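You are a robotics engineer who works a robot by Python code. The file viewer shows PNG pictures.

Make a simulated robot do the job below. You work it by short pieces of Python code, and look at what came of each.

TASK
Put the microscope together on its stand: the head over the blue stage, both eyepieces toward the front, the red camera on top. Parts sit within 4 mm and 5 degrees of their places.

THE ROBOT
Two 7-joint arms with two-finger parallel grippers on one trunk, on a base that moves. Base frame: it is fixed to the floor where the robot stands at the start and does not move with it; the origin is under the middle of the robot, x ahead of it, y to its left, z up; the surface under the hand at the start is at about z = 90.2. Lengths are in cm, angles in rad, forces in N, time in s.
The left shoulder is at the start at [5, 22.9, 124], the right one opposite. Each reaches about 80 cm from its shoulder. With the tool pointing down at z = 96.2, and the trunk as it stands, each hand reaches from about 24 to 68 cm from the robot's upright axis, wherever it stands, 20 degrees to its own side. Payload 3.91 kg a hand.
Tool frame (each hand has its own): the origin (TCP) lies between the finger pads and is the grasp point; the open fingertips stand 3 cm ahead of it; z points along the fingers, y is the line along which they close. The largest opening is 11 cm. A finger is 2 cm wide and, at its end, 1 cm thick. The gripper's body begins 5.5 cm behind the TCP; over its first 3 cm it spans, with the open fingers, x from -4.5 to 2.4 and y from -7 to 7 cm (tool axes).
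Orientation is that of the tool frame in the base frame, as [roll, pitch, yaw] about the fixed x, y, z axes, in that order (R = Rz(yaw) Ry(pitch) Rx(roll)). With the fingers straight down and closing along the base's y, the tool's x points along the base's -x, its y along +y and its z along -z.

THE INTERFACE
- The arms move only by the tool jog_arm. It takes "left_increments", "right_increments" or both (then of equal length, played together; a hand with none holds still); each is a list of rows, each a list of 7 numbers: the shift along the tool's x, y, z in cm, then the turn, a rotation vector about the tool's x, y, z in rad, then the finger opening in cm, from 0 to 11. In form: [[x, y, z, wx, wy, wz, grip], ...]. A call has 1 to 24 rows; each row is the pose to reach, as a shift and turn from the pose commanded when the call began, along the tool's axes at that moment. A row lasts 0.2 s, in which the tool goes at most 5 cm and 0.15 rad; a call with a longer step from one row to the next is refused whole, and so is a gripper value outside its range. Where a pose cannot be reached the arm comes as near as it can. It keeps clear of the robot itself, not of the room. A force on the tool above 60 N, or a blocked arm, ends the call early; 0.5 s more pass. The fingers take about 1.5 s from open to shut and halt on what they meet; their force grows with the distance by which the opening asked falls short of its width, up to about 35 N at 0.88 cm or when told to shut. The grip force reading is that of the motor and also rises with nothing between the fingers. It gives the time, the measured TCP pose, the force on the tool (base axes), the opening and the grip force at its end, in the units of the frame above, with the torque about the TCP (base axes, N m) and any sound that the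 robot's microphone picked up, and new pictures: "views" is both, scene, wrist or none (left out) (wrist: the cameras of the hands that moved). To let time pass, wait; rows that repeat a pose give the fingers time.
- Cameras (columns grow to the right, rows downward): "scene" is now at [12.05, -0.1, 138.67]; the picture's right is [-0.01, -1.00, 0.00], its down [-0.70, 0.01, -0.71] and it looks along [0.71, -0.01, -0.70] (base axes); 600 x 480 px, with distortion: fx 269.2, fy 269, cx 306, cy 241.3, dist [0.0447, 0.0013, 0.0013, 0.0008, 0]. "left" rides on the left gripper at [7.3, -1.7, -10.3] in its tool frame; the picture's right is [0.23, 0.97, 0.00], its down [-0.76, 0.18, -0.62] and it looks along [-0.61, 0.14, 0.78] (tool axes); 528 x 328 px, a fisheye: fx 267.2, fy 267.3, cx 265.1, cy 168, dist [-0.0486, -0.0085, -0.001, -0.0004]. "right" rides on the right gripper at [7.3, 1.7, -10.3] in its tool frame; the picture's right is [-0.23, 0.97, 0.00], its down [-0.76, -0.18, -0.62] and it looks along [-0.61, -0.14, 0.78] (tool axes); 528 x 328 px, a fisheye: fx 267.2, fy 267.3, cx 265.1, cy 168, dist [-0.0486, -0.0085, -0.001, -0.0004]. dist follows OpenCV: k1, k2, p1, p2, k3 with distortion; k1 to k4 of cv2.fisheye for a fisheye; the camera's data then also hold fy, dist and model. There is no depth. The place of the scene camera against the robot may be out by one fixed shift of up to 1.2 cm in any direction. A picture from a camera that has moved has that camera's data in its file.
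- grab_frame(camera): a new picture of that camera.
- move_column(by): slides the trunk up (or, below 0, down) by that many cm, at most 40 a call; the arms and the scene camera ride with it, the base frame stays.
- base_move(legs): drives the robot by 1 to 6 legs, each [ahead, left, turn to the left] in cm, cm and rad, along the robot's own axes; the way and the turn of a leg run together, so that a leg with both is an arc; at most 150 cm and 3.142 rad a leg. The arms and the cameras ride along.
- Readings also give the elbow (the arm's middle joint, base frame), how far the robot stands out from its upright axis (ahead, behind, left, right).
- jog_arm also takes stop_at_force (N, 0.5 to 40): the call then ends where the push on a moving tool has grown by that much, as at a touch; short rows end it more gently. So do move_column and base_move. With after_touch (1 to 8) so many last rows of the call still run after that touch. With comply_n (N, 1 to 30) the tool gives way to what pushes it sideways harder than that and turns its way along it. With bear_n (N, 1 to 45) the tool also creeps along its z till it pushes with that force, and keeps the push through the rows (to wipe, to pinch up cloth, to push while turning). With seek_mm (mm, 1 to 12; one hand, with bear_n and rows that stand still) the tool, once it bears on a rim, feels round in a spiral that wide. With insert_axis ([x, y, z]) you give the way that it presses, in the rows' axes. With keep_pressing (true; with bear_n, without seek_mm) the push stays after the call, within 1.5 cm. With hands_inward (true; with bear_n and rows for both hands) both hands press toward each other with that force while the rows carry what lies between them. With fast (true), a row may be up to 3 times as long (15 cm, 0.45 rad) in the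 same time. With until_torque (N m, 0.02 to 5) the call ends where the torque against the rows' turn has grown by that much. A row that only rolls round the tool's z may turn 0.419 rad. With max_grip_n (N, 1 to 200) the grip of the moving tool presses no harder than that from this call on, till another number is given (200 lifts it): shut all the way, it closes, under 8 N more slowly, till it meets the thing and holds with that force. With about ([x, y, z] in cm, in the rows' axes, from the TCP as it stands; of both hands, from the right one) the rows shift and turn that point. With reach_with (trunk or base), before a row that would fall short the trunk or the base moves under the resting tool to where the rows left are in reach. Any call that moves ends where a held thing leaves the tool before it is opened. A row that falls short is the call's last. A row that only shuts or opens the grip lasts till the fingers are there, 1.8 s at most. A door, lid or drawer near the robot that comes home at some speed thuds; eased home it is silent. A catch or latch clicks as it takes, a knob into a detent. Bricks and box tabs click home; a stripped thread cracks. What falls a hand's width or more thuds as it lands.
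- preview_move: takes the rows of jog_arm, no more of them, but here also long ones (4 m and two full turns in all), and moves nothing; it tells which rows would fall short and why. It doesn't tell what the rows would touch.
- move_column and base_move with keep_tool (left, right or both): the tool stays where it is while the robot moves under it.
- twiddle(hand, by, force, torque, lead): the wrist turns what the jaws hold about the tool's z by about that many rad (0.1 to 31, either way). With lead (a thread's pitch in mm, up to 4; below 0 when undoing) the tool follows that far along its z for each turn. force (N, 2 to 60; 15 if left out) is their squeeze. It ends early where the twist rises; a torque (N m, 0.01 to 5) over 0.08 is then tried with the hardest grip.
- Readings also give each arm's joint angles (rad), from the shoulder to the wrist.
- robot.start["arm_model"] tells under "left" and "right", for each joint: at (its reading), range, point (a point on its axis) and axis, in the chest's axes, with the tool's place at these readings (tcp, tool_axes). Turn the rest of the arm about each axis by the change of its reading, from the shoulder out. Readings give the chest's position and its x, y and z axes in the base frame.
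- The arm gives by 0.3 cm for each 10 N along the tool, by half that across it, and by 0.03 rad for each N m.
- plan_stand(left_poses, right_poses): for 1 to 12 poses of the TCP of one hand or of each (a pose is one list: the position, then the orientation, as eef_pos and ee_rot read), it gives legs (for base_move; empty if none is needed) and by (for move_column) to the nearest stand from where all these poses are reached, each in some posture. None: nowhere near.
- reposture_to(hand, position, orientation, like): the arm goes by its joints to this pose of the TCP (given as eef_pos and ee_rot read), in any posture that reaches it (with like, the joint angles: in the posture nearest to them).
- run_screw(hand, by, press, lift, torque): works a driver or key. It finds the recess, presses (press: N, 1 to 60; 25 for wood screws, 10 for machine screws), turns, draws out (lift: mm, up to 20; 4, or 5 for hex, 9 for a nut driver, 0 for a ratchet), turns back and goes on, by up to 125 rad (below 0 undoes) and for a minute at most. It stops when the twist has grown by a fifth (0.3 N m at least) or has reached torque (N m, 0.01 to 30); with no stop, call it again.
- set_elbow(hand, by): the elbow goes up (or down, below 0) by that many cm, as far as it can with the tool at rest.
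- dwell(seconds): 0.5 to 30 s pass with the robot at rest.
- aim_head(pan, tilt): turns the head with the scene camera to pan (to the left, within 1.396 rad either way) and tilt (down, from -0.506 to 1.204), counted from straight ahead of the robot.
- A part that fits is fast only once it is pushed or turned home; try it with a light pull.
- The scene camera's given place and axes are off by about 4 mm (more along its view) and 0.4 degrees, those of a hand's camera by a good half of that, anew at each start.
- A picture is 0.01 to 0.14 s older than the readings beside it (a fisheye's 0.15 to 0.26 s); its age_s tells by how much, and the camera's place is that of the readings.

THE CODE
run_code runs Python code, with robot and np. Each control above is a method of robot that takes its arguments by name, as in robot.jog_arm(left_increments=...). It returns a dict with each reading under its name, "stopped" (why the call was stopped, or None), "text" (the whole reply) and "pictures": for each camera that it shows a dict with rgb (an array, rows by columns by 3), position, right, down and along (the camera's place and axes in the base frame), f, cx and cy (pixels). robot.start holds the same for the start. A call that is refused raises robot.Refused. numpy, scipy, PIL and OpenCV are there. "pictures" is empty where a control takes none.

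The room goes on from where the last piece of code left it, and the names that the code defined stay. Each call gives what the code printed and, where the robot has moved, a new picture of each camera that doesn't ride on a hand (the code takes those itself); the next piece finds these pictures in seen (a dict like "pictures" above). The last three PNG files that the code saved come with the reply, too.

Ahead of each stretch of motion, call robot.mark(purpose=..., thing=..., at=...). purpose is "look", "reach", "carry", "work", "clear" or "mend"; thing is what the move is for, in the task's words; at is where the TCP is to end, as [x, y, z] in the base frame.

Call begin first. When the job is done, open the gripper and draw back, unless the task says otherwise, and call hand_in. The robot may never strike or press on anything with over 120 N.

Request:
begin()

```text
The code runs in /workdir/runs/start0.
time: 0.0
left_eef_pos: [45.11, 18.31, 125.53]
left_ee_rot: [3.141, -0.001, -3.139]
left_contact_force: [0.3, -0.3, -0.3]
left_ft_torque: [0.01, -0.03, 0.02]
left_finger_gap: 11.02
left_grasp_force: 0.1
left_joint angles: [2.155, 0.675, -1.728, 1.602, -1.108, 1.768, -2.203]
left_elbow: [26.83, 40.82, 137.89]
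right_eef_pos: [33.08, -12.2, 122.47]
right_ee_rot: [-3.141, 0.0, -3.141]
right_contact_force: [0.1, -0.5, 0.0]
right_ft_torque: [0.01, 0.01, -0.01]
right_finger_gap: 11.01
right_grasp_force: 0.0
right_joint angles: [1.688, 0.604, -1.07, 2.065, -1.189, 2.011, -1.571]
right_elbow: [31.09, -38.85, 128.05]
trunk travel left (down, up): [-46.0, 4.3]
robot x, y, heading: [-0.36, 0.04, -0.001]
stands out: [49.9, 29.5, 47.4, 46.0]
chest position: [0.09, -0.01, 123.91]
chest axes: [[1.0, 0.0, 0.0], [0.0, 1.0, 0.0], [0.0, 0.0, 1.0]]
head pan, tilt: [-0.012, 0.775]
at 0 s; pictures: scene
```

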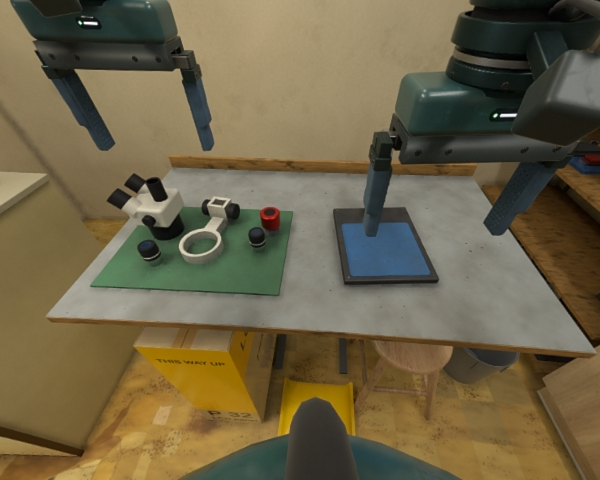

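```python
from PIL import Image
import cv2, json
print(robot.start.keys())
print(robot.start['arm_model'])
def save(p,name,scale=2,crop=None):
    im=Image.fromarray(p['rgb'] if isinstance(p,dict) else p)
    if crop: im=im.crop(crop)
    im=im.resize((int(im.width*scale),int(im.height*scale)),Image.BICUBIC)
    im.save(name)
S=robot.grab_frame(camera='scene'); L=robot.grab_frame(camera='left'); R=robot.grab_frame(camera='right')
print(S.keys()); print(S['text'])
S0=S['pictures']['scene'];L0=L['pictures']['left'];R0=R['pictures']['right']
for p in (S0,L0,R0): print({k:v for k,v in p.items() if k!='rgb'})
save(S0,'s.png',5,(80,150,310,310)); save(L0,'l.png',2.5); save(R0,'r.png',2.5)
```

```text
dict_keys(['stopped', 'text', 'time', 'left_eef_pos', 'left_ee_rot', 'left_contact_force', 'left_ft_torque', 'left_finger_gap', 'left_grasp_force', 'left_joint angles', 'left_elbow', 'right_eef_pos', 'right_ee_rot', 'right_contact_force', 'right_ft_torque', 'right_finger_gap', 'right_grasp_force', 'right_joint angles', 'right_elbow', 'trunk travel left (down, up)', 'robot x, y, heading', 'stands out', 'chest position', 'chest axes', 'head pan, tilt', 'pictures', 'arm_model'])
{'left': {'at': [2.15513, 0.67457, -1.72788, 1.60169, -1.10881, 1.76767, -2.20278], 'range': [[-1.15192, 2.96706], [-0.40143, 2.56563], [-2.56563, 2.56563], [0.03491, 2.51327], [-2.86234, 2.86234], [-2.00713, 2.00713], [-3.00197, 3.00197]], 'point': [[5.0, 16.46, 0.0], [5.0, 22.9, 0.0], [11.06, 28.71, 4.01], [26.39, 40.72, 13.78], [33.31, 34.34, 16.53], [45.15, 18.21, 20.54], [45.15, 18.21, 15.04]], 'axis': [[0.0, -1.0, 0.0], [-0.5517, 0.0, 0.8341], [-0.6513, -0.6246, -0.4308], [0.4633, 0.1222, -0.8777], [-0.5805, 0.7902, -0.1964], [0.8059, 0.592, 0.0001], [-0.0005, 0.0005, 1.0]], 'slides': [False, False, False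, False, False, False, False], 'tcp': [45.16, 18.2, 1.54], 'tool_axes': [[-1.0, -0.0016, -0.0005], [-0.0016, 1.0, -0.0005], [0.0005, -0.0005, -1.0]]}, 'right': {'at': [1.68756, 0.60406, -1.07058, 2.06455, -1.18857, 2.00992, -1.56992], 'range': [[-1.15192, 2.96706], [-0.40143, 2.56563], [-2.56563, 2.56563], [0.03491, 2.51327], [-2.86234, 2.86234], [-2.00713, 2.00713], [-3.00197, 3.00197]], 'point': [[5.0, -16.46, 0.0], [5.0, -22.9, 0.0], [12.6, -28.18, 0.89], [31.22, -39.06, 4.04], [33.07, -30.69, 8.8], [33.05, -12.23, 17.47], [33.05, -12.23, 11.97]], 'axis': [[0.0, -1.0, 0.0], [0.1164, 0.0, -0.9932], [0.8174, -0.568, 0.0958], [-0.3728, -0.3948, 0.8398], [-0.0007, 0.9051, 0.4252], [-1.0, -0.0007, -0.0001], [0.0001, 0.0, -1.0]], 'slides': [False, False, False, False, False, False, False], 'tcp': [33.06, -12.23, -1.53], 'tool_axes': [[-1.0, 0.0001, -0.0001], [0.0001, 1.0, 0.0], [0.0001, 0.0, -1.0]]}}
dict_keys(['stopped', 'text', 'taken', 'pictures'])
taken
{'position': array([ 1.2050e+01, -1.0000e-01,  1.3867e+02]), 'right': array([-0.0118, -0.9999,  0.    ]), 'down': array([-0.7002,  0.0082, -0.7139]), 'along': array([ 0.7138, -0.0084, -0.7003]), 'f': 269.2, 'cx': 306.0, 'cy': 241.3, 'fy': 269.0, 'dist': array([0.0447, 0.0013, 0.0013, 0.0008, 0.    ]), 'model': 'radial', 'age_s': 0.087}
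{'position': array([ 38.05,  16.47, 135.76]), 'right': array([-0.2279,  0.9737,  0.0013]), 'down': array([0.7619, 0.1775, 0.6229]), 'along': array([ 0.6063,  0.1429, -0.7823]), 'f': 267.2, 'cx': 265.1, 'cy': 168.0, 'fy': 267.3, 'dist': array([-0.0486, -0.0085, -0.001 , -0.0004]), 'model': 'fisheye', 'age_s': 0.218}
{'position': array([ 25.83, -10.53, 132.91]), 'right': array([2.269e-01, 9.739e-01, 4.000e-04]), 'down': array([ 0.7612, -0.1776,  0.6238]), 'along': array([ 0.6076, -0.1411, -0.7815]), 'f': 267.2, 'cx': 265.1, 'cy': 168.0, 'fy': 267.3, 'dist': array([-0.0486, -0.0085, -0.001 , -0.0004]), 'model': 'fisheye', 'age_s': 0.198}
at 0 s; pictures: s.png, l.png, r.png
```

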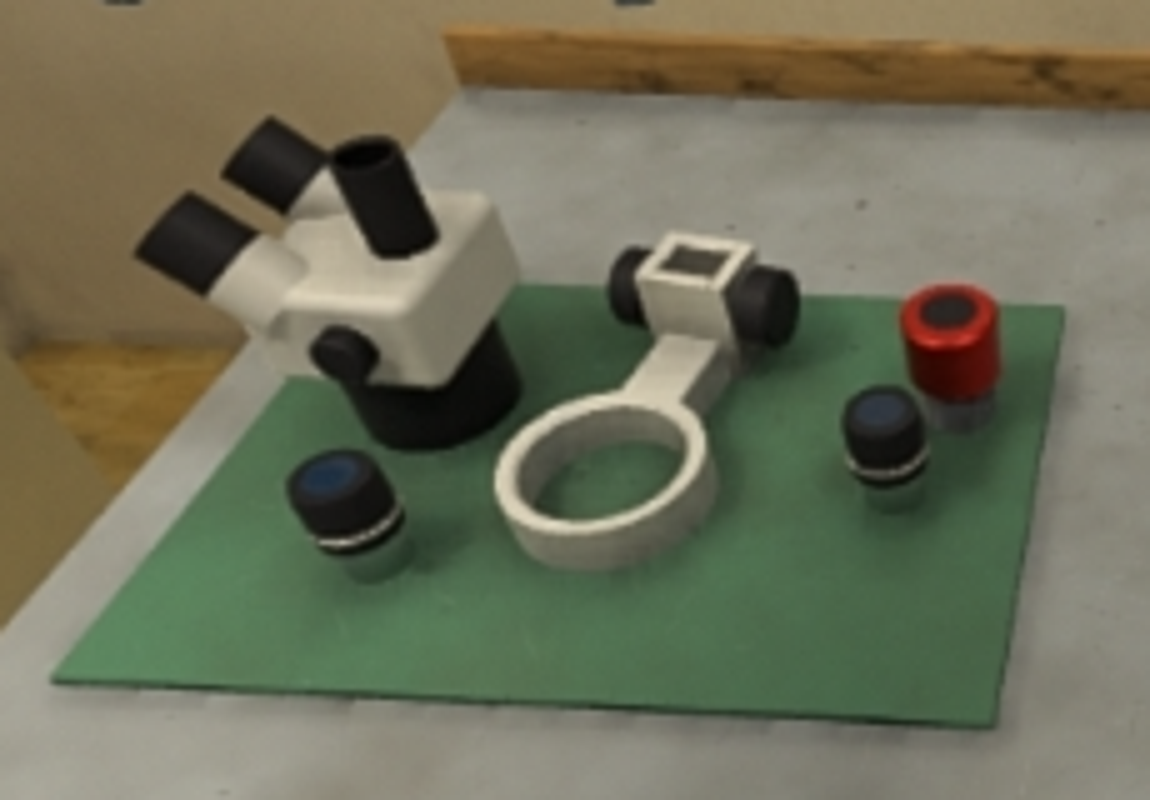

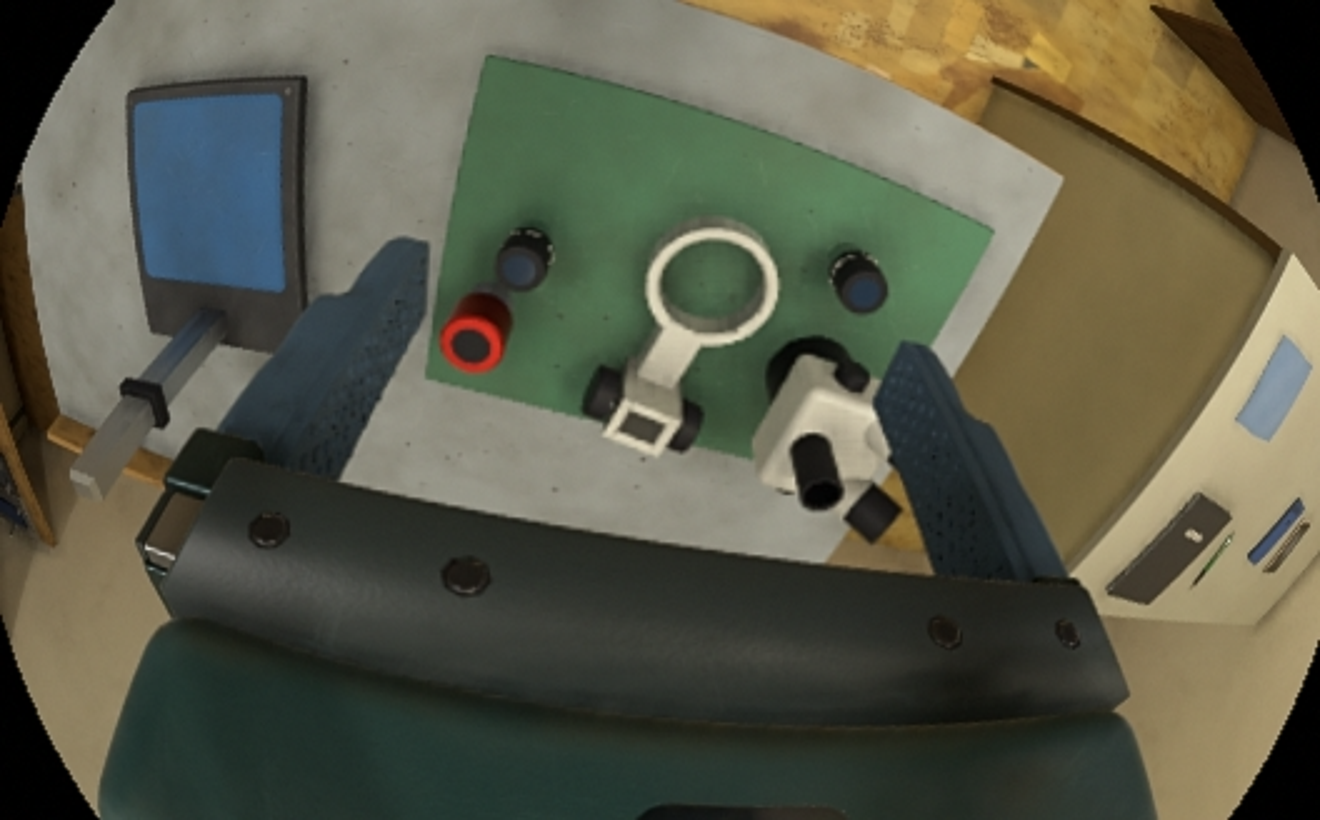

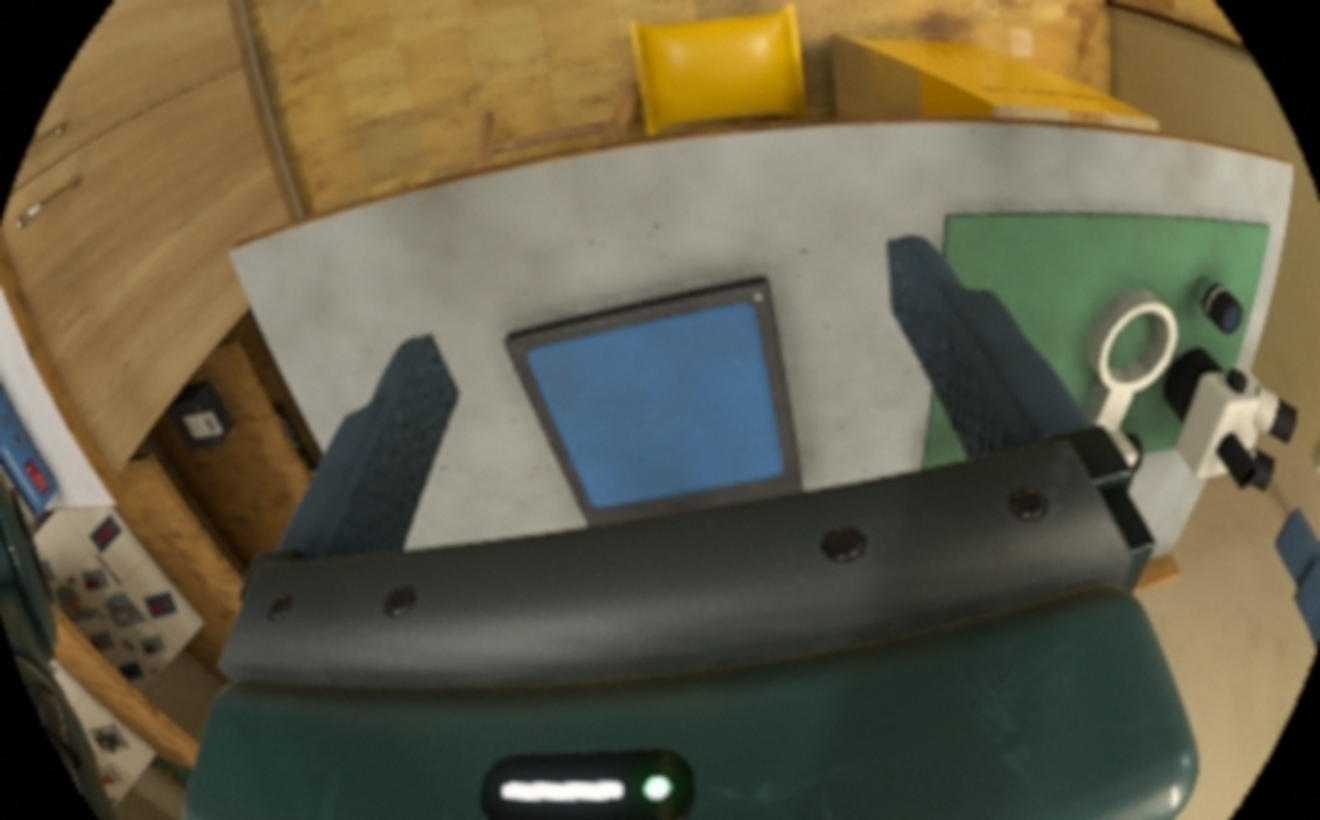

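```python
from scipy.spatial.transform import Rotation as Rot
from scipy.optimize import least_squares
from PIL import ImageDraw
def K(p): return np.array([[p['f'],0,p['cx']],[0,p.get('fy',p['f']),p['cy']],[0,0,1.]])
def Rc(p): return np.stack([p['right'],p['down'],p['along']],1)
def ray(p,uv):
    pts=np.array(uv,float).reshape(-1,1,2)
    if p['model']=='fisheye': n=cv2.fisheye.undistortPoints(pts,K(p),np.array(p['dist'],float))
    else: n=cv2.undistortPoints(pts,K(p),np.array(p['dist'],float))
    n=n.reshape(-1,2); d=np.c_[n,np.ones(len(n))]@Rc(p).T
    d/=np.linalg.norm(d,axis=1)[:,None]
    return d if np.ndim(uv)>1 else d[0]
def proj(p,X):
    X=np.array(X,float); one=X.ndim==1
    c=(X.reshape(-1,3)-p['position'])@np.linalg.inv(Rc(p)).T
    if p['model']=='fisheye':
        r=np.hypot(c[:,0],c[:,1]); th=np.arctan2(r,c[:,2]); k=p['dist']
        td=th*(1+k[0]*th**2+k[1]*th**4+k[2]*th**6+k[3]*th**8)
        s=td/np.maximum(r,1e-9)
        uv=np.c_[p['f']*c[:,0]*s+p['cx'],p['fy']*c[:,1]*s+p['cy']]
    else:
        uv=cv2.projectPoints(c.reshape(-1,1,3),np.zeros(3),np.zeros(3),K(p),np.array(p['dist'],float))[0].reshape(-1,2)
    return uv[0] if one else uv
def onz(p,uv,z):
    d=ray(p,uv); o=p['position']
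    if d.ndim==1: return o+d*(z-o[2])/d[2]
    return o+d*((z-o[2])/d[:,2])[:,None]
def tri(*obs):
    A=np.zeros((3,3));b=np.zeros(3)
    for p,uv in obs:
        d=ray(p,uv);M=np.eye(3)-np.outer(d,d);A+=M;b+=M@p['position']
    X=np.linalg.solve(A,b)
    return X,[np.round(proj(p,X)-uv,1) for p,uv in obs]
def grab(cam,n=6):
    ps=[robot.grab_frame(camera=cam)['pictures'][cam] for i in range(n)]
    p=dict(ps[-1]); p['rgb']=np.mean([q['rgb'].astype(float) for q in ps],0).round().astype(np.uint8)
    return p
def zoom(p,name,box,s=8,pts=None,lines=None,gamma=1.0,grid=10):
    x0,y0,x1,y1=box
    a=p['rgb']
    if gamma!=1: a=(255*(a/255.)**gamma).astype(np.uint8)
    im=Image.fromarray(a).crop(box).resize((int((x1-x0)*s),int((y1-y0)*s)),Image.BICUBIC)
    d=ImageDraw.Draw(im)
    T=lambda u,v:((u-x0+.5)*s,(v-y0+.5)*s)
    if grid:
        for u in range(-(-x0//grid)*grid,x1,grid):
            X=T(u,0)[0]; d.line([(X,0),(X,8)],fill='yellow'); d.text((X+2,8),str(u),fill='yellow')
            for v in range(-(-y0//grid)*grid,y1,grid):
                Y=T(0,v)[1]; d.ellipse([X-1,Y-1,X+1,Y+1],fill='yellow')
        for v in range(-(-y0//grid)*grid,y1,grid):
            Y=T(0,v)[1]; d.line([(0,Y),(8,Y)],fill='yellow'); d.text((10,Y-5),str(v),fill='yellow')
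    if pts is not None:
        for u,v in proj(p,np.array(pts).reshape(-1,3)):
            X,Y=T(u,v); d.ellipse([X-2,Y-2,X+2,Y+2],fill='magenta')
    if lines is not None:
        for l in lines:
            d.line([T(u,v) for u,v in proj(p,np.array(l))],fill='cyan',width=1)
    im.save(name)
np.set_printoptions(precision=3,suppress=True,linewidth=150)
S0=grab('scene');L0=grab('left');R0=grab('right')
zoom(L0,'a.png',(15,15,135,215),6,gamma=.8)
zoom(L0,'b.png',(165,70,385,230),6,gamma=.8)
zoom(S0,'c.png',(100,165,290,275),7,gamma=.8)
```

```text
at 0 s; pictures: a.png, b.png, c.png
```

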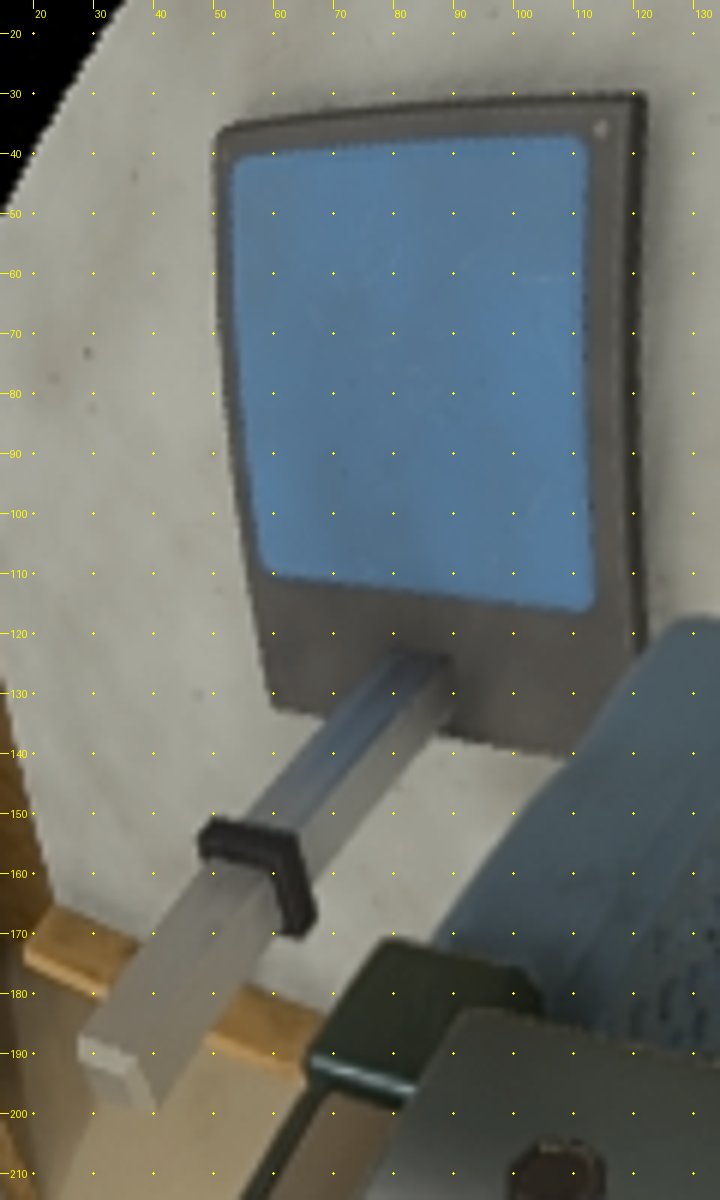

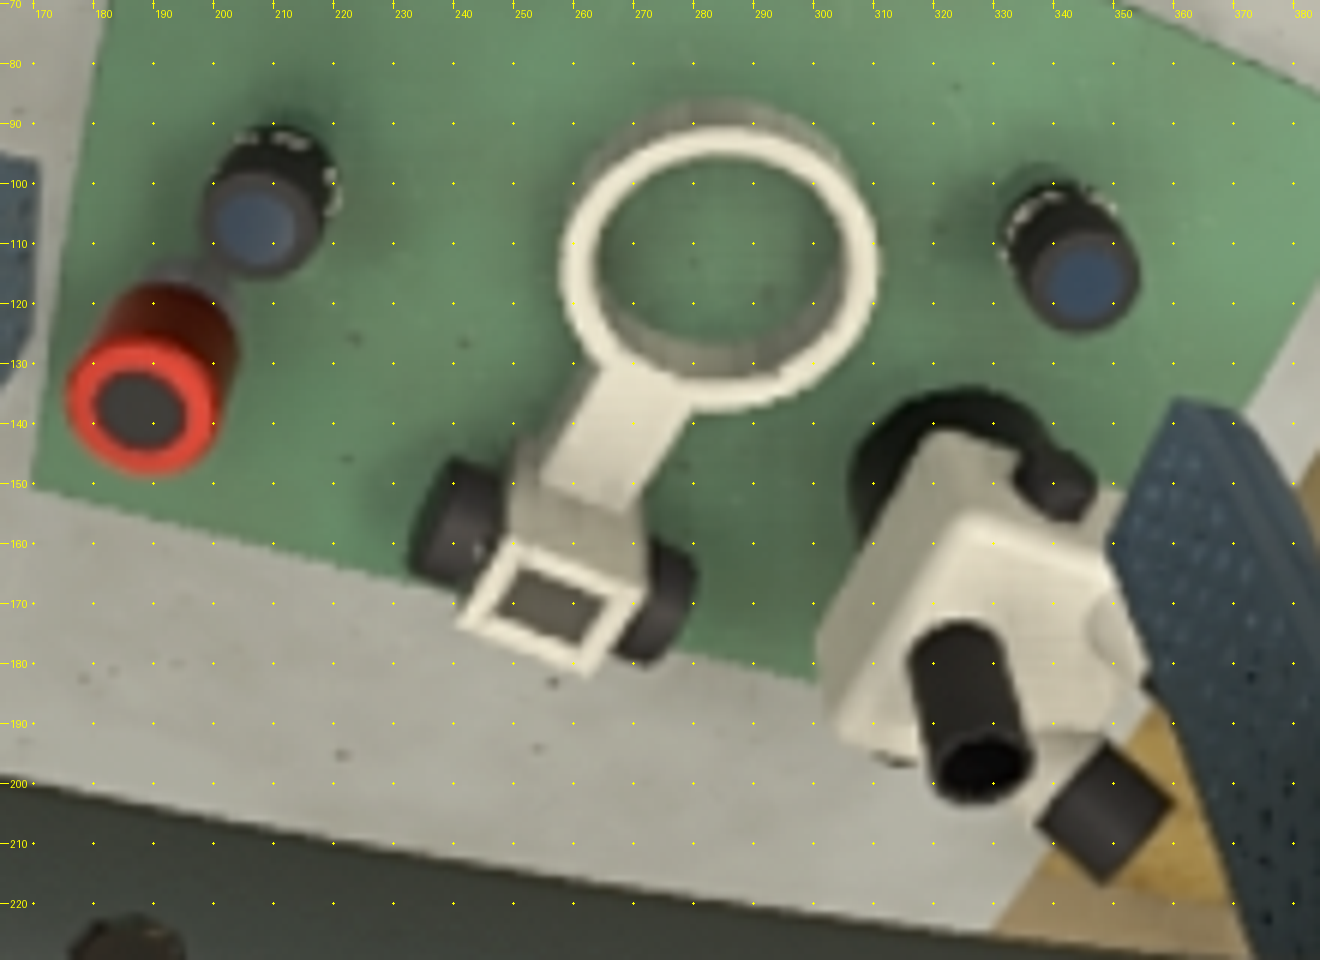

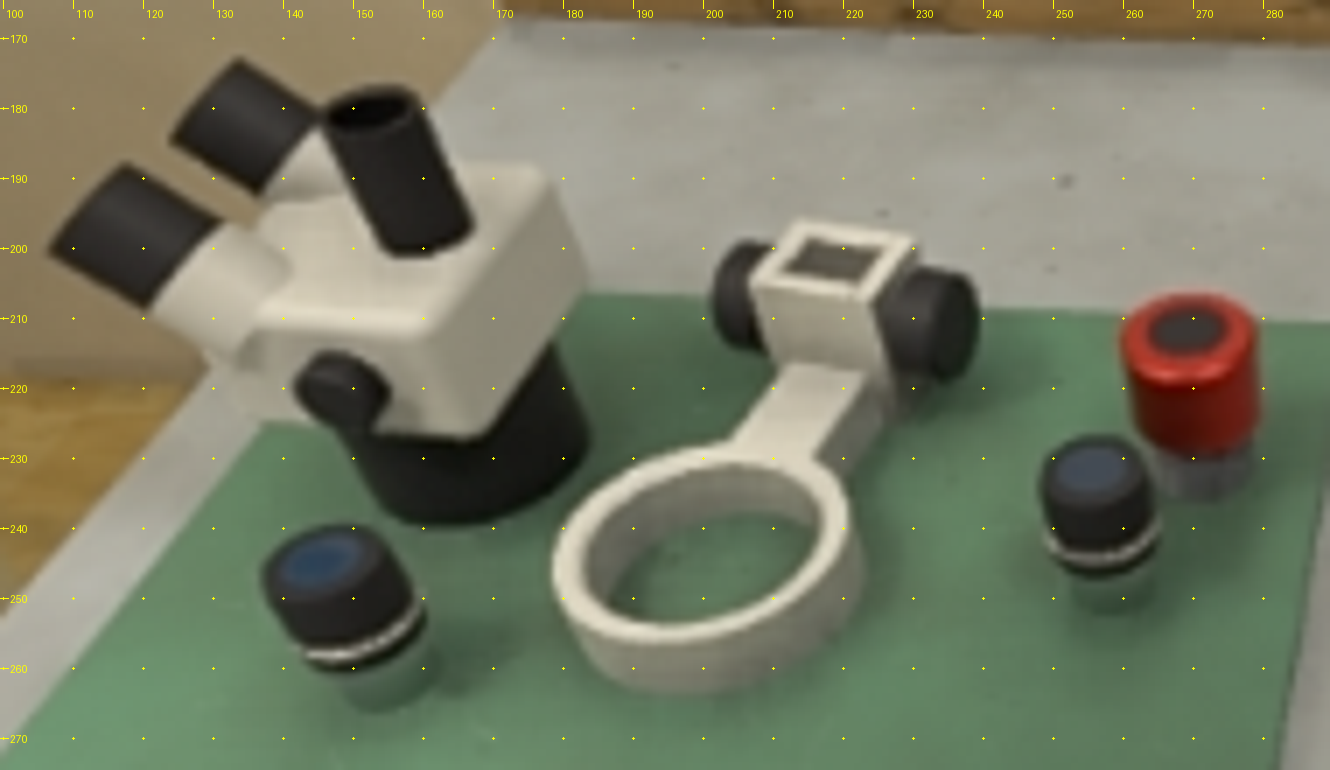

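```python
zoom(S0,'a.png',(320,120,450,295),7,gamma=.8)
zoom(R0,'b.png',(195,100,335,220),7,gamma=.8)
zoom(R0,'c.png',(360,70,528,210),7,gamma=.8)
for n,s,l in [('sleeve FR',(223.3,206.5),(250,159.5)),('sleeve FL',(207,204.3),(272,168)),('sleeve BL',(214,196),(262.2,182)),('sleeve BR',(230,198),(240.7,173.5)),
 ('cam top',(269.2,211.5),(188,137.7)),('eye R',(255.5,231.5),(207,107)),('eye L',(145.5,244.7),(345.3,116.3)),('phototube',(152.5,180.3),(327.5,197.5)),('ring',(199.8,241.5),(284.3,114.3)),
 ('matNR',(279.5,295),(195,22)),('matNL',(90,286),(397.5,92.5)),('matFR',(292.8,211),(169.8,151))]:
    print(n,*tri((S0,s),(L0,l)))
```

```text
sleeve FR [66.743 20.22  97.315] [array([-0.8,  0.6]), array([-1.2,  0.6])]
sleeve FL [67.772 24.545 97.267] [array([-0.9,  0.5]), array([-1.3,  0.5])]
sleeve BL [71.613 23.631 97.142] [array([-0.6,  0.4]), array([-0.8,  0.4])]
sleeve BR [70.285 19.169 97.389] [array([-0.7,  0.5]), array([-1. ,  0.6])]
cam top [64.63   8.58  97.216] [array([-0.9,  0.8]), array([-1.4,  0.9])]
eye R [58.391 11.248 96.362] [array([-0.7,  0.5]), array([-1.1,  0.6])]
eye L [54.442 34.381 96.485] [array([ 0., -0.]), array([ 0., -0.])]
phototube [ 64.335  32.795 106.452] [array([-0.,  0.]), array([-0.,  0.])]
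ring [58.215 24.655 93.575] [array([-0.3,  0.1]), array([-0.4,  0.1])]
matNR [45.639  5.522 89.18 ] [array([-1.2,  0.9]), array([-1.7,  0.8])]
matNL [48.798 46.492 89.597] [array([-0.,  0.]), array([-0., -0.])]
matFR [73.799  3.208 90.128] [array([-0.7,  0.8]), array([-1.1,  0.8])]
at 0 s; pictures: a.png, b.png, c.png
```

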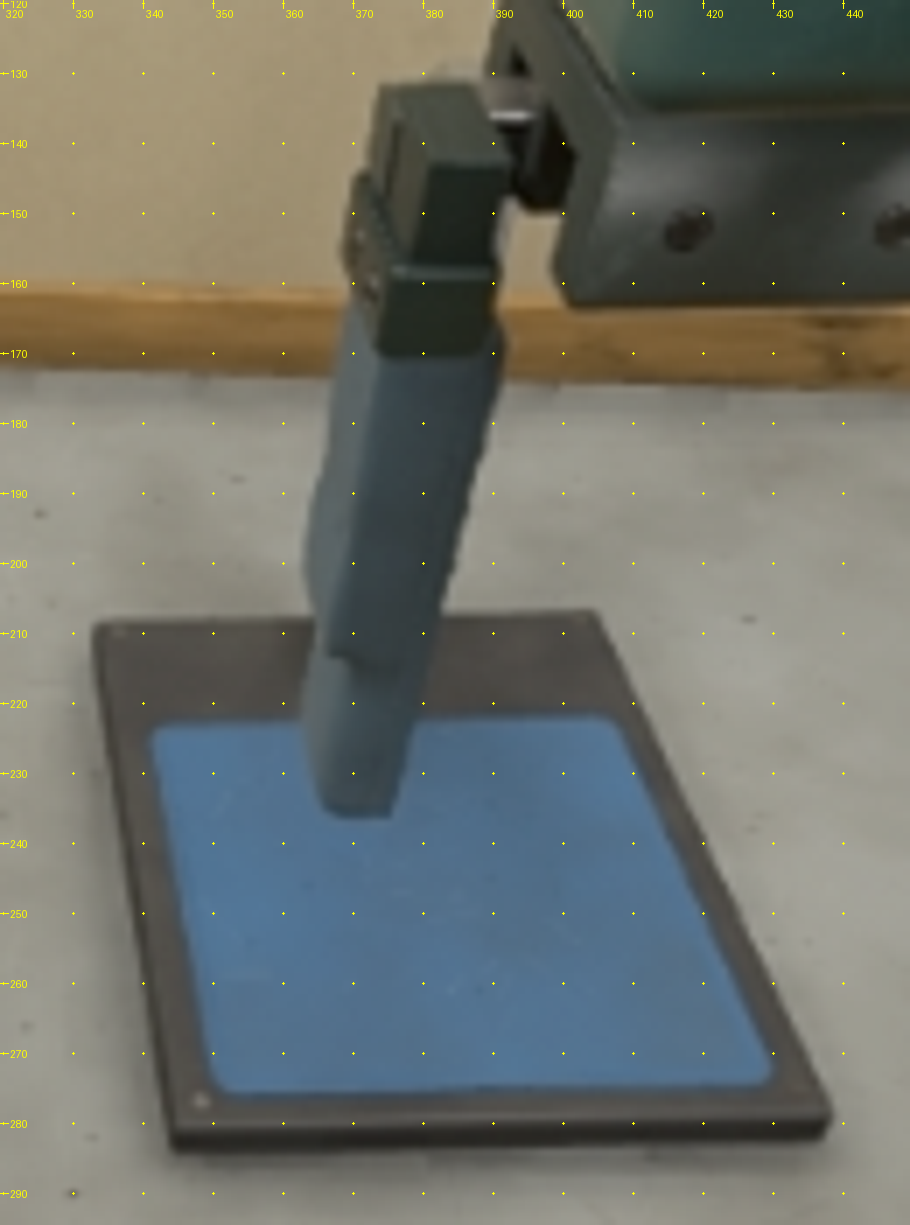

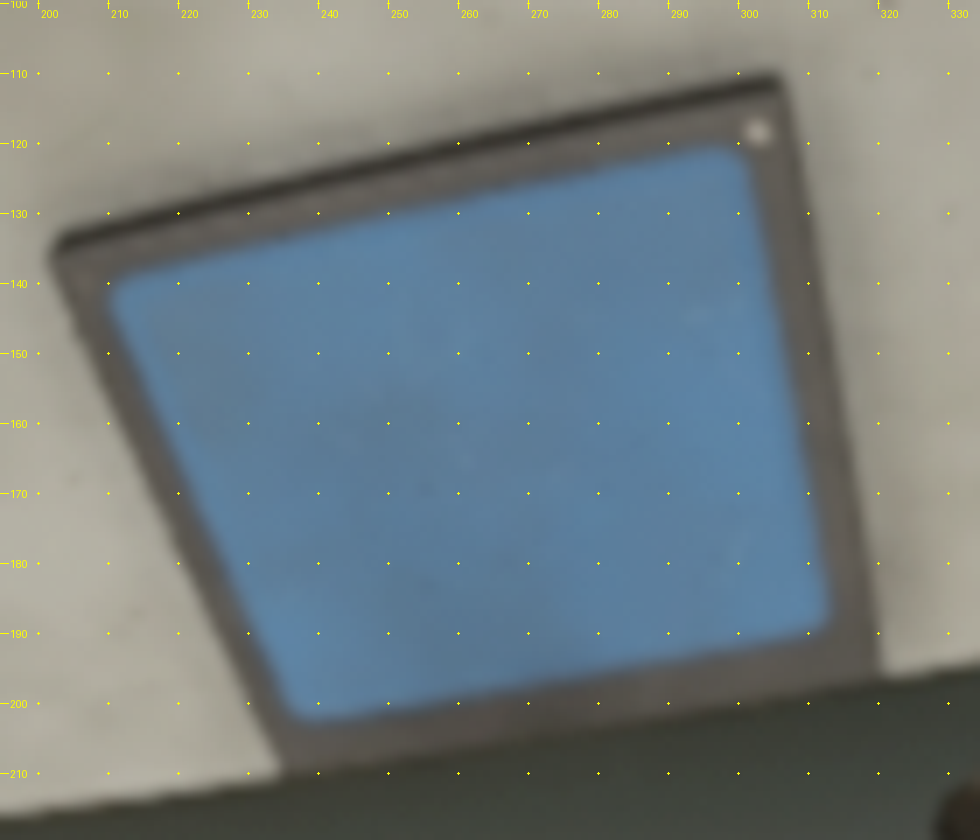

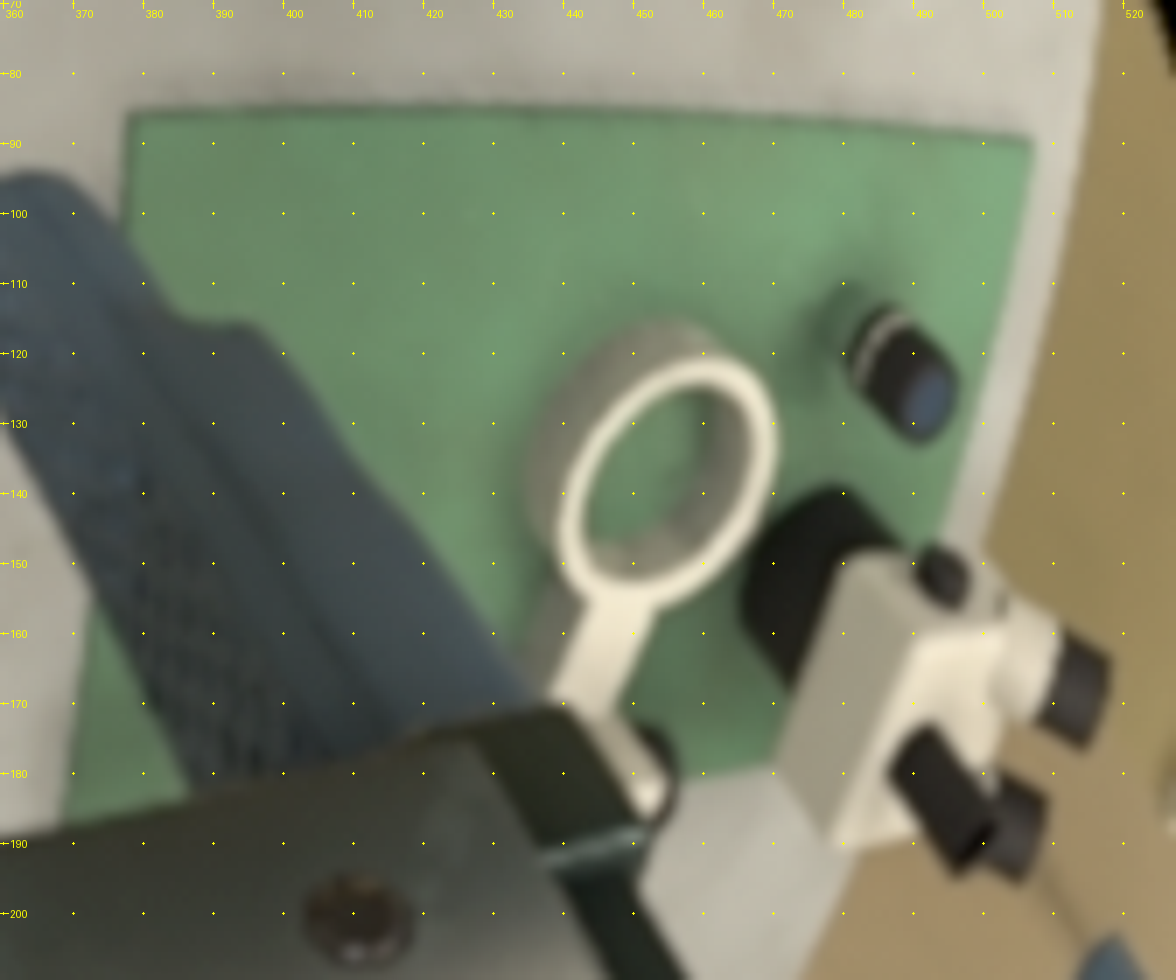

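```python
st=robot.start
def pose(st,h): return np.array(st[h+'_eef_pos'],float),Rot.from_euler('xyz',st[h+'_ee_rot']).as_matrix()
def tiplines(st,h):
    t,Rm=pose(st,h); g=st[h+'_finger_gap']/2; out=[]
    for s in(1,-1):
        q=np.array([[-1,s*g,3],[1,s*g,3],[1,s*(g+1),3],[-1,s*(g+1),3],[-1,s*g,3],[-1,s*g,-3],[1,s*g,-3],[1,s*g,3]])
        out.append(t+q@Rm.T)
    return out
zoom(S0,'a.png',(60,90,230,165),7,lines=tiplines(st,'left'),gamma=.7)
zoom(S0,'b.png',(350,160,540,250),7,lines=tiplines(st,'right'),gamma=.7)
zoom(L0,'c.png',(100,70,440,240),4,lines=tiplines(st,'left'),gamma=.7,grid=20)
```

```text
at 0 s; pictures: a.png, b.png, c.png
```

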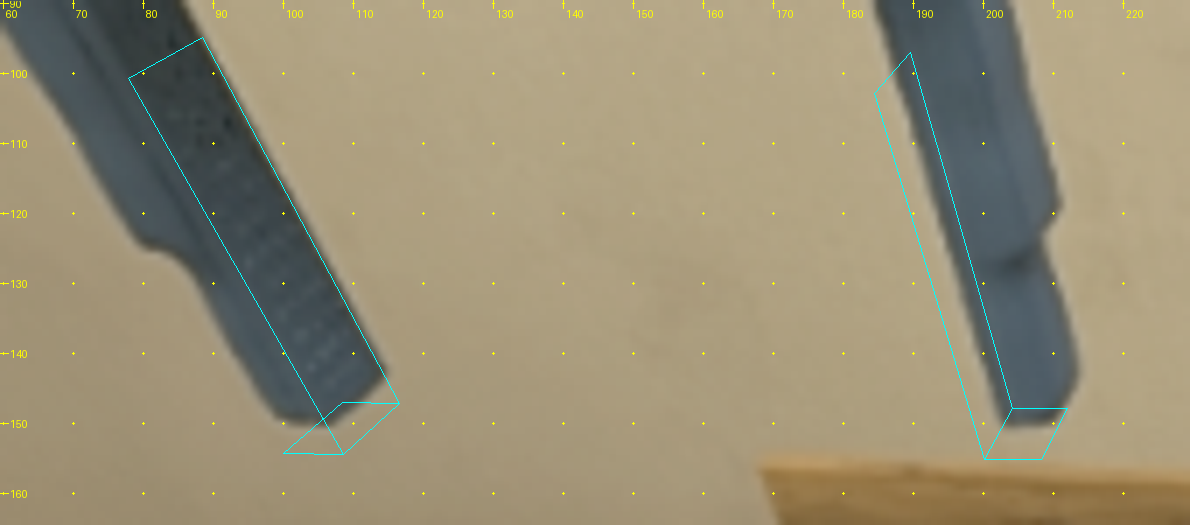

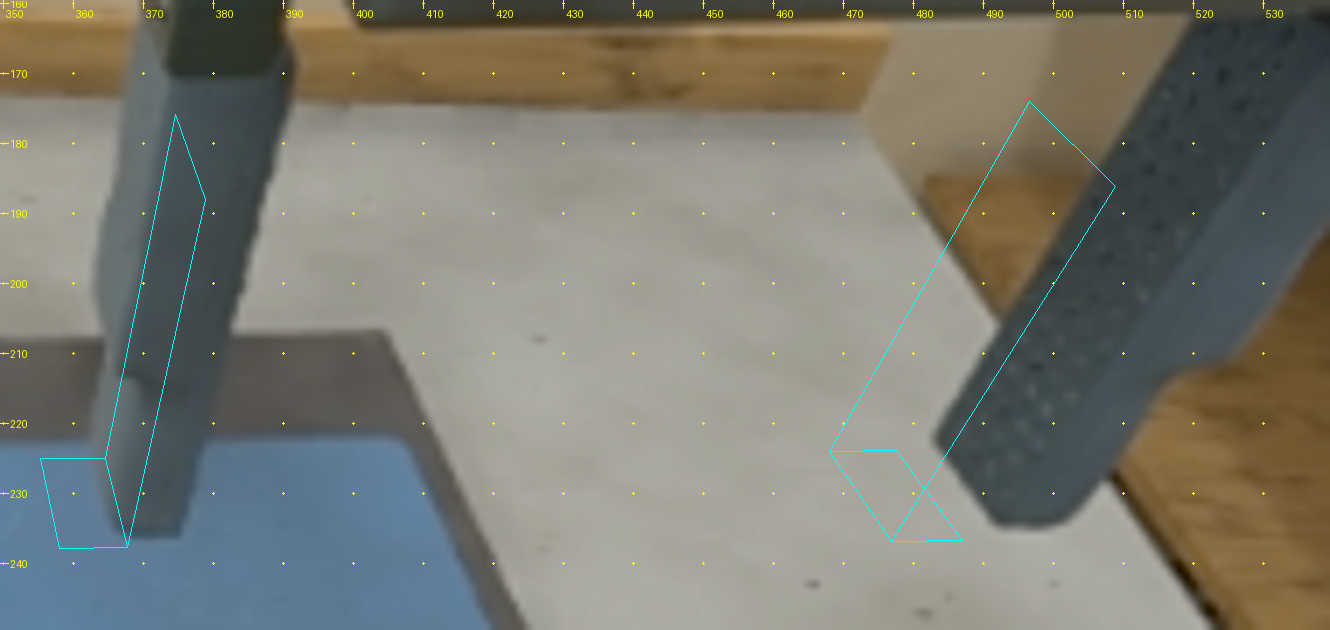

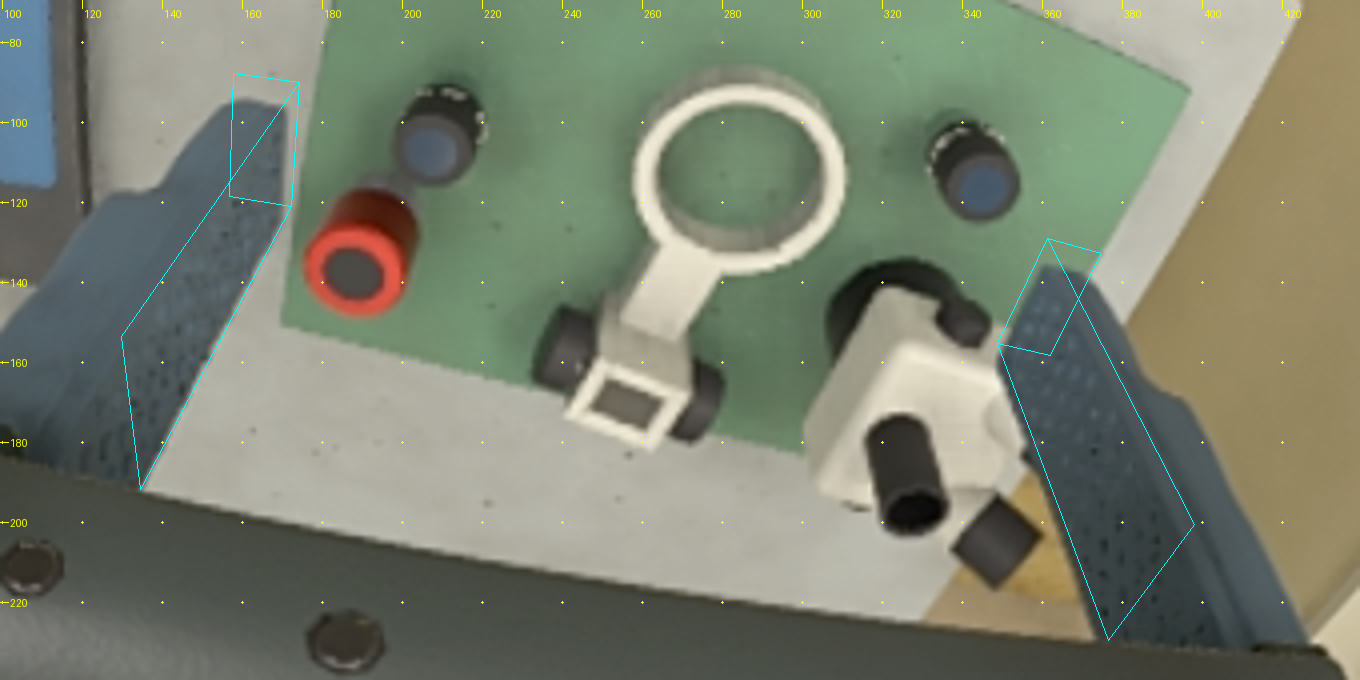

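```python
zoom(R0,'c.png',(100,70,440,240),4,lines=tiplines(st,'right'),gamma=.7,grid=20)
def corr(p,c):
    # c: shift (cam axes) 3, rotvec (cam axes) 3
    q=dict(p); M=Rc(p); U,_,Vt=np.linalg.svd(M); M=U@Vt
    q['position']=p['position']+M@c[:3]; M2=M@Rot.from_rotvec(c[3:]).as_matrix()
    q['right'],q['down'],q['along']=M2.T
    return q
feat={'sleeveFR':{'S':(223.3,206.5),'L':(250,159.5)},'sleeveFL':{'S':(207,204.3),'L':(272,168)},'sleeveBL':{'S':(214,196),'L':(262.2,182)},'sleeveBR':{'S':(230,198),'L':(240.7,173.5)},
'cam':{'S':(269.2,211.5),'L':(188,137.7)},'eyeR':{'S':(255.5,231.5),'L':(207,107)},'eyeL':{'S':(145.5,244.7),'L':(345.3,116.3),'R':(492,126.8)},
'photo':{'S':(152.5,180.3),'L':(327.5,197.5),'R':(498.7,190)},'ring':{'S':(199.8,241.5),'L':(284.3,114.8),'R':(455.3,139)},
'matNR':{'S':(279.5,294.6),'L':(194.6,22),'R':(377.7,86)},'matNL':{'S':(90,285.8),'L':(397.3,92),'R':(507.3,89.7)},'matFR':{'S':(292.8,211),'L':(169.5,151)},
'dot':{'S':(348.3,276.7),'L':(114.6,35.8),'R':(302.8,118.3)},
'bNL':{'S':(350,276),'L':(112.6,36.8),'R':(300.7,119.5)},'bNR':{'S':(431.3,274.3),'L':(53.4,40.6),'R':(209,139.7)},'bFR':{'S':(407.7,221.5),'L':(58,110),'R':(236.7,203.3)},'bFL':{'S':(340.7,223),'L':(113.6,116.8),'R':(313.7,189.5)}}
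tipobs=[('S','left',-1,1,(115,142.7)),('S','left',1,1,(106.5,150.3)),('S','left',1,-1,(202.3,150.3)),('S','right',1,1,(375.5,236.3)),('S','right',-1,-1,(482.7,222)),('S','right',1,-1,(491.7,234.5)),
('L','left',1,-1,(171,96)),('L','left',-1,-1,(170,123)),('L','left',1,1,(360.5,135.7)),('L','left',-1,1,(349,159)),
('R','right',1,-1,(172.3,133.5)),('R','right',-1,-1,(182.7,156.3)),('R','right',1,1,(354.7,96.3)),('R','right',-1,1,(356.7,123.5))]
P0={'S':S0,'L':L0,'R':R0}
names=list(feat)
X0=np.array([tri(*[(P0[c],uv) for c,uv in feat[n].items()])[0] for n in names])
def res(v):
    C={c:corr(P0[c],v[6*i:6*i+6]) for i,c in enumerate('SLR')}
    w,tz=v[18:20]; X=v[20:].reshape(-1,3); r=[]
    for n,x in zip(names,X):
        for c,uv in feat[n].items(): r+=list((proj(C[c],x)-uv)/.4)
        if n.startswith('mat'): r.append((x[2]-90.45)/.2)
    for c,h,sx,sy,uv in tipobs:
        t,Rm=pose(st,h); r+=list((proj(C[c],t+Rm@[sx*w,sy*5.5,tz])-uv)/.8)
    r+=list(v[:3]/.7)+list(v[3:6]/.006)+list(v[6:9]/.2)+list(v[9:12]/.004)+list(v[12:15]/.2)+list(v[15:18]/.004)+[(w-1)/.1,(tz-3)/.1]
    return np.array(r)
sol=least_squares(res,np.r_[np.zeros(18),1,3,X0.ravel()])
v=sol.x; print(v[:18].reshape(3,6),v[18:20],np.sqrt(np.mean(sol.fun**2)))
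for n,x in zip(names,v[20:].reshape(-1,3)): print(n,x)
CC={'scene':v[:6].copy(),'left':v[6:12].copy(),'right':v[12:18].copy()}
print(sol.fun[-48:-20])
```

```text
[[-0.484 -0.157  1.19  -0.008 -0.005  0.001]
 [ 0.096 -0.207  0.093  0.002  0.001 -0.004]
 [ 0.081 -0.164 -0.187 -0.003  0.003 -0.002]] [0.897 2.919] 0.5564544265980496
sleeveFR [66.344 20.449 97.142]
sleeveFL [67.472 24.781 96.964]
sleeveBL [71.315 23.874 96.82 ]
sleeveBR [69.881 19.416 97.184]
cam [64.025  8.942 97.327]
eyeR [57.857 11.527 96.577]
eyeL [54.164 34.383 96.372]
photo [ 64.403  33.115 105.824]
ring [58.    24.813 93.423]
matNR [45.108  5.951 90.326]
matNL [48.147 45.713 90.459]
matFR [72.921  3.679 90.458]
dot [48.302 -8.79  92.033]
bNL [48.473 -9.193 92.06 ]
bNR [ 48.814 -26.336  91.971]
bFR [ 65.856 -26.064  92.174]
bFL [65.486 -8.894 92.249]
[-0.868  0.295  0.468 -0.792 -1.223 -0.152  1.672 -0.817  0.037  0.457 -0.013 -0.008  0.912 -0.213  0.109  0.893 -0.548 -0.698 -0.437 -0.376  0.12
  0.115  0.723  0.219  0.048 -0.256 -0.383 -0.606]
at 0 s; pictures: c.png
```

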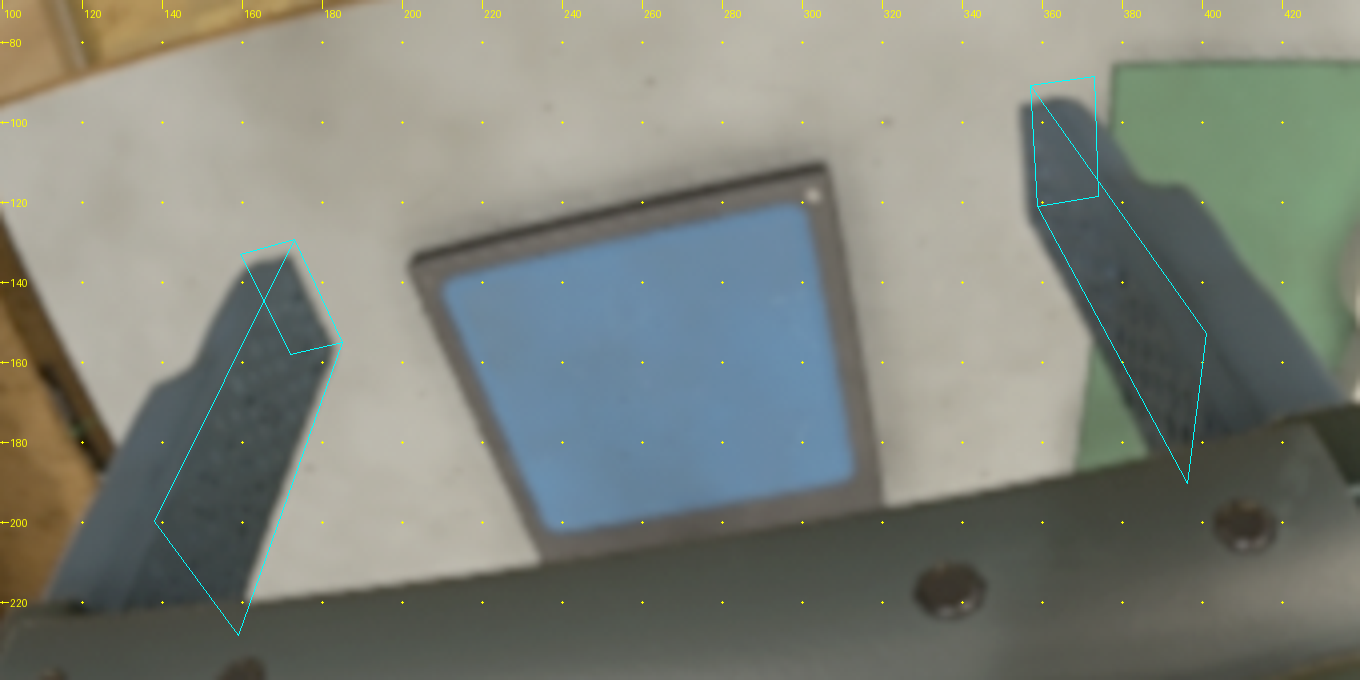

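```python
Sc,Lc,Rr=corr(S0,CC['scene']),corr(L0,CC['left']),corr(R0,CC['right'])
for uv in [(80,122.7),(89.5,124),(90,132.5)]: print('colbase',onz(Lc,uv,92.1))
def zat(p,uv,xy):
    d=ray(p,uv);o=p['position']; s=np.dot(np.array(xy)[:2]-o[:2],d[:2])/np.dot(d[:2],d[:2]); return o+s*d
fl=onz(Lc,(89.5,124),92.1); fr=onz(Lc,(80,122.7),92.1); bl=onz(Lc,(90,132.5),92.1)
print('top',zat(Lc,(37,191),fl),zat(Lc,(27.5,186.5),fr),zat(Lc,(40.5,199),bl))
print('collar',zat(Lc,(60,160.3),fl),zat(Lc,(50,158),fr))
print('base',[onz(Sc,uv,92.0) for uv in [(333,208.5),(404.5,207),(438.5,279),(343.5,281)]])
print('ring outer',onz(Lc,[(257.7,113),(311.2,113),(284.5,90.7),(284,138)],93.4))
print('ring inner',onz(Lc,[(263.3,113),(305.5,113),(284.5,95.5),(284,133)],93.4))
print('arm',onz(Lc,[(264.5,131),(279.7,138),(270,154.5),(254.7,149.3)],93.4))
print('arm S',onz(Sc,[(204,227.5),(215.5,229.5),(223,217.7),(212,216.5)],93.4))
print('head top corner near right',tri((Sc,(161,210.5)),(Lc,(324.5,155.5)),(Rr,(490.5,160.5))))
print('head top corner far right',tri((Sc,(177,188.5)),(Lc,(303.5,192.5)),(Rr,(478.7,190.5))))
print('head bottom corner near right',tri((Sc,(168,227)),(Lc,(319.5,141.5)),(Rr,(480.5,149))))
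print('eye tube near',tri((Sc,(112,194)),(Rr,(516.5,170))))
print('eye tube far',tri((Sc,(128.7,178.5)),(Lc,(354,210)),(Rr,(507.5,190))))
print('eye tube far base',tri((Sc,(141,186)),(Lc,(343,200))))
print('knob near',tri((Sc,(146.5,220.5)),(Lc,(341.5,149.5)),(Rr,(495,151))))
```

```text
colbase [ 68.458 -18.981  92.1  ]
colbase [ 68.388 -16.016  92.1  ]
colbase [ 70.67 -16.22  92.1 ]
top [ 68.491 -15.92  113.805] [ 68.46  -18.979 113.68 ] [ 70.727 -16.164 113.612]
collar [ 68.592 -15.823 105.059] [ 68.628 -18.833 105.118]
base [array([71.827, -7.415, 92.   ]), array([ 72.133, -27.025,  92.   ]), array([ 47.596, -27.471,  92.   ]), array([47.206, -7.631, 92.   ])]
ring outer [[58.778 20.132 93.4  ]
 [56.468 29.323 93.4  ]
 [53.542 23.585 93.4  ]
 [62.726 26.02  93.4  ]]
ring inner [[58.553 21.09  93.4  ]
 [56.735 28.33  93.4  ]
 [54.407 23.82  93.4  ]
 [61.677 25.728 93.4  ]]
arm [[62.104 22.145 93.4  ]
 [62.916 25.241 93.4  ]
 [67.001 24.396 93.4  ]
 [66.49  21.254 93.4  ]]
arm S [[62.91  25.225 93.4  ]
 [62.139 22.247 93.4  ]
 [66.618 21.357 93.4  ]
 [67.134 24.272 93.4  ]]
head top corner near right (array([ 59.723,  31.548, 101.084]), [array([-0.3,  0.7]), array([-0.1, -0.4]), array([0.1, 1. ])])
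head top corner far right (array([ 68.313,  30.849, 101.129]), [array([0.1, 0. ]), array([ 0.2, -0.2]), array([-0. ,  0.2])])
head bottom corner near right (array([60.03 , 31.802, 96.279]), [array([ 0.3, -0.2]), array([ 0.8, -0.6]), array([-0.2,  0.4])])
eye tube near (array([ 62.075,  41.395, 103.942]), [array([-0. , -0.1]), array([-0. , -0.1])])
eye tube far (array([ 67.922,  40.356, 104.189]), [array([ 0.4, -0.4]), array([0.3, 0.2]), array([-0. , -0.5])])
eye tube far base (array([ 67.403,  38.195, 102.458]), [array([ 0.3, -0.1]), array([ 0.4, -0.1])])
knob near (array([59.286, 35.183, 98.801]), [array([0.7, 0.2]), array([ 0.5, -0. ]), array([0.1, 0.2])])
at 0 s; pictures: none, as the robot has not moved
```

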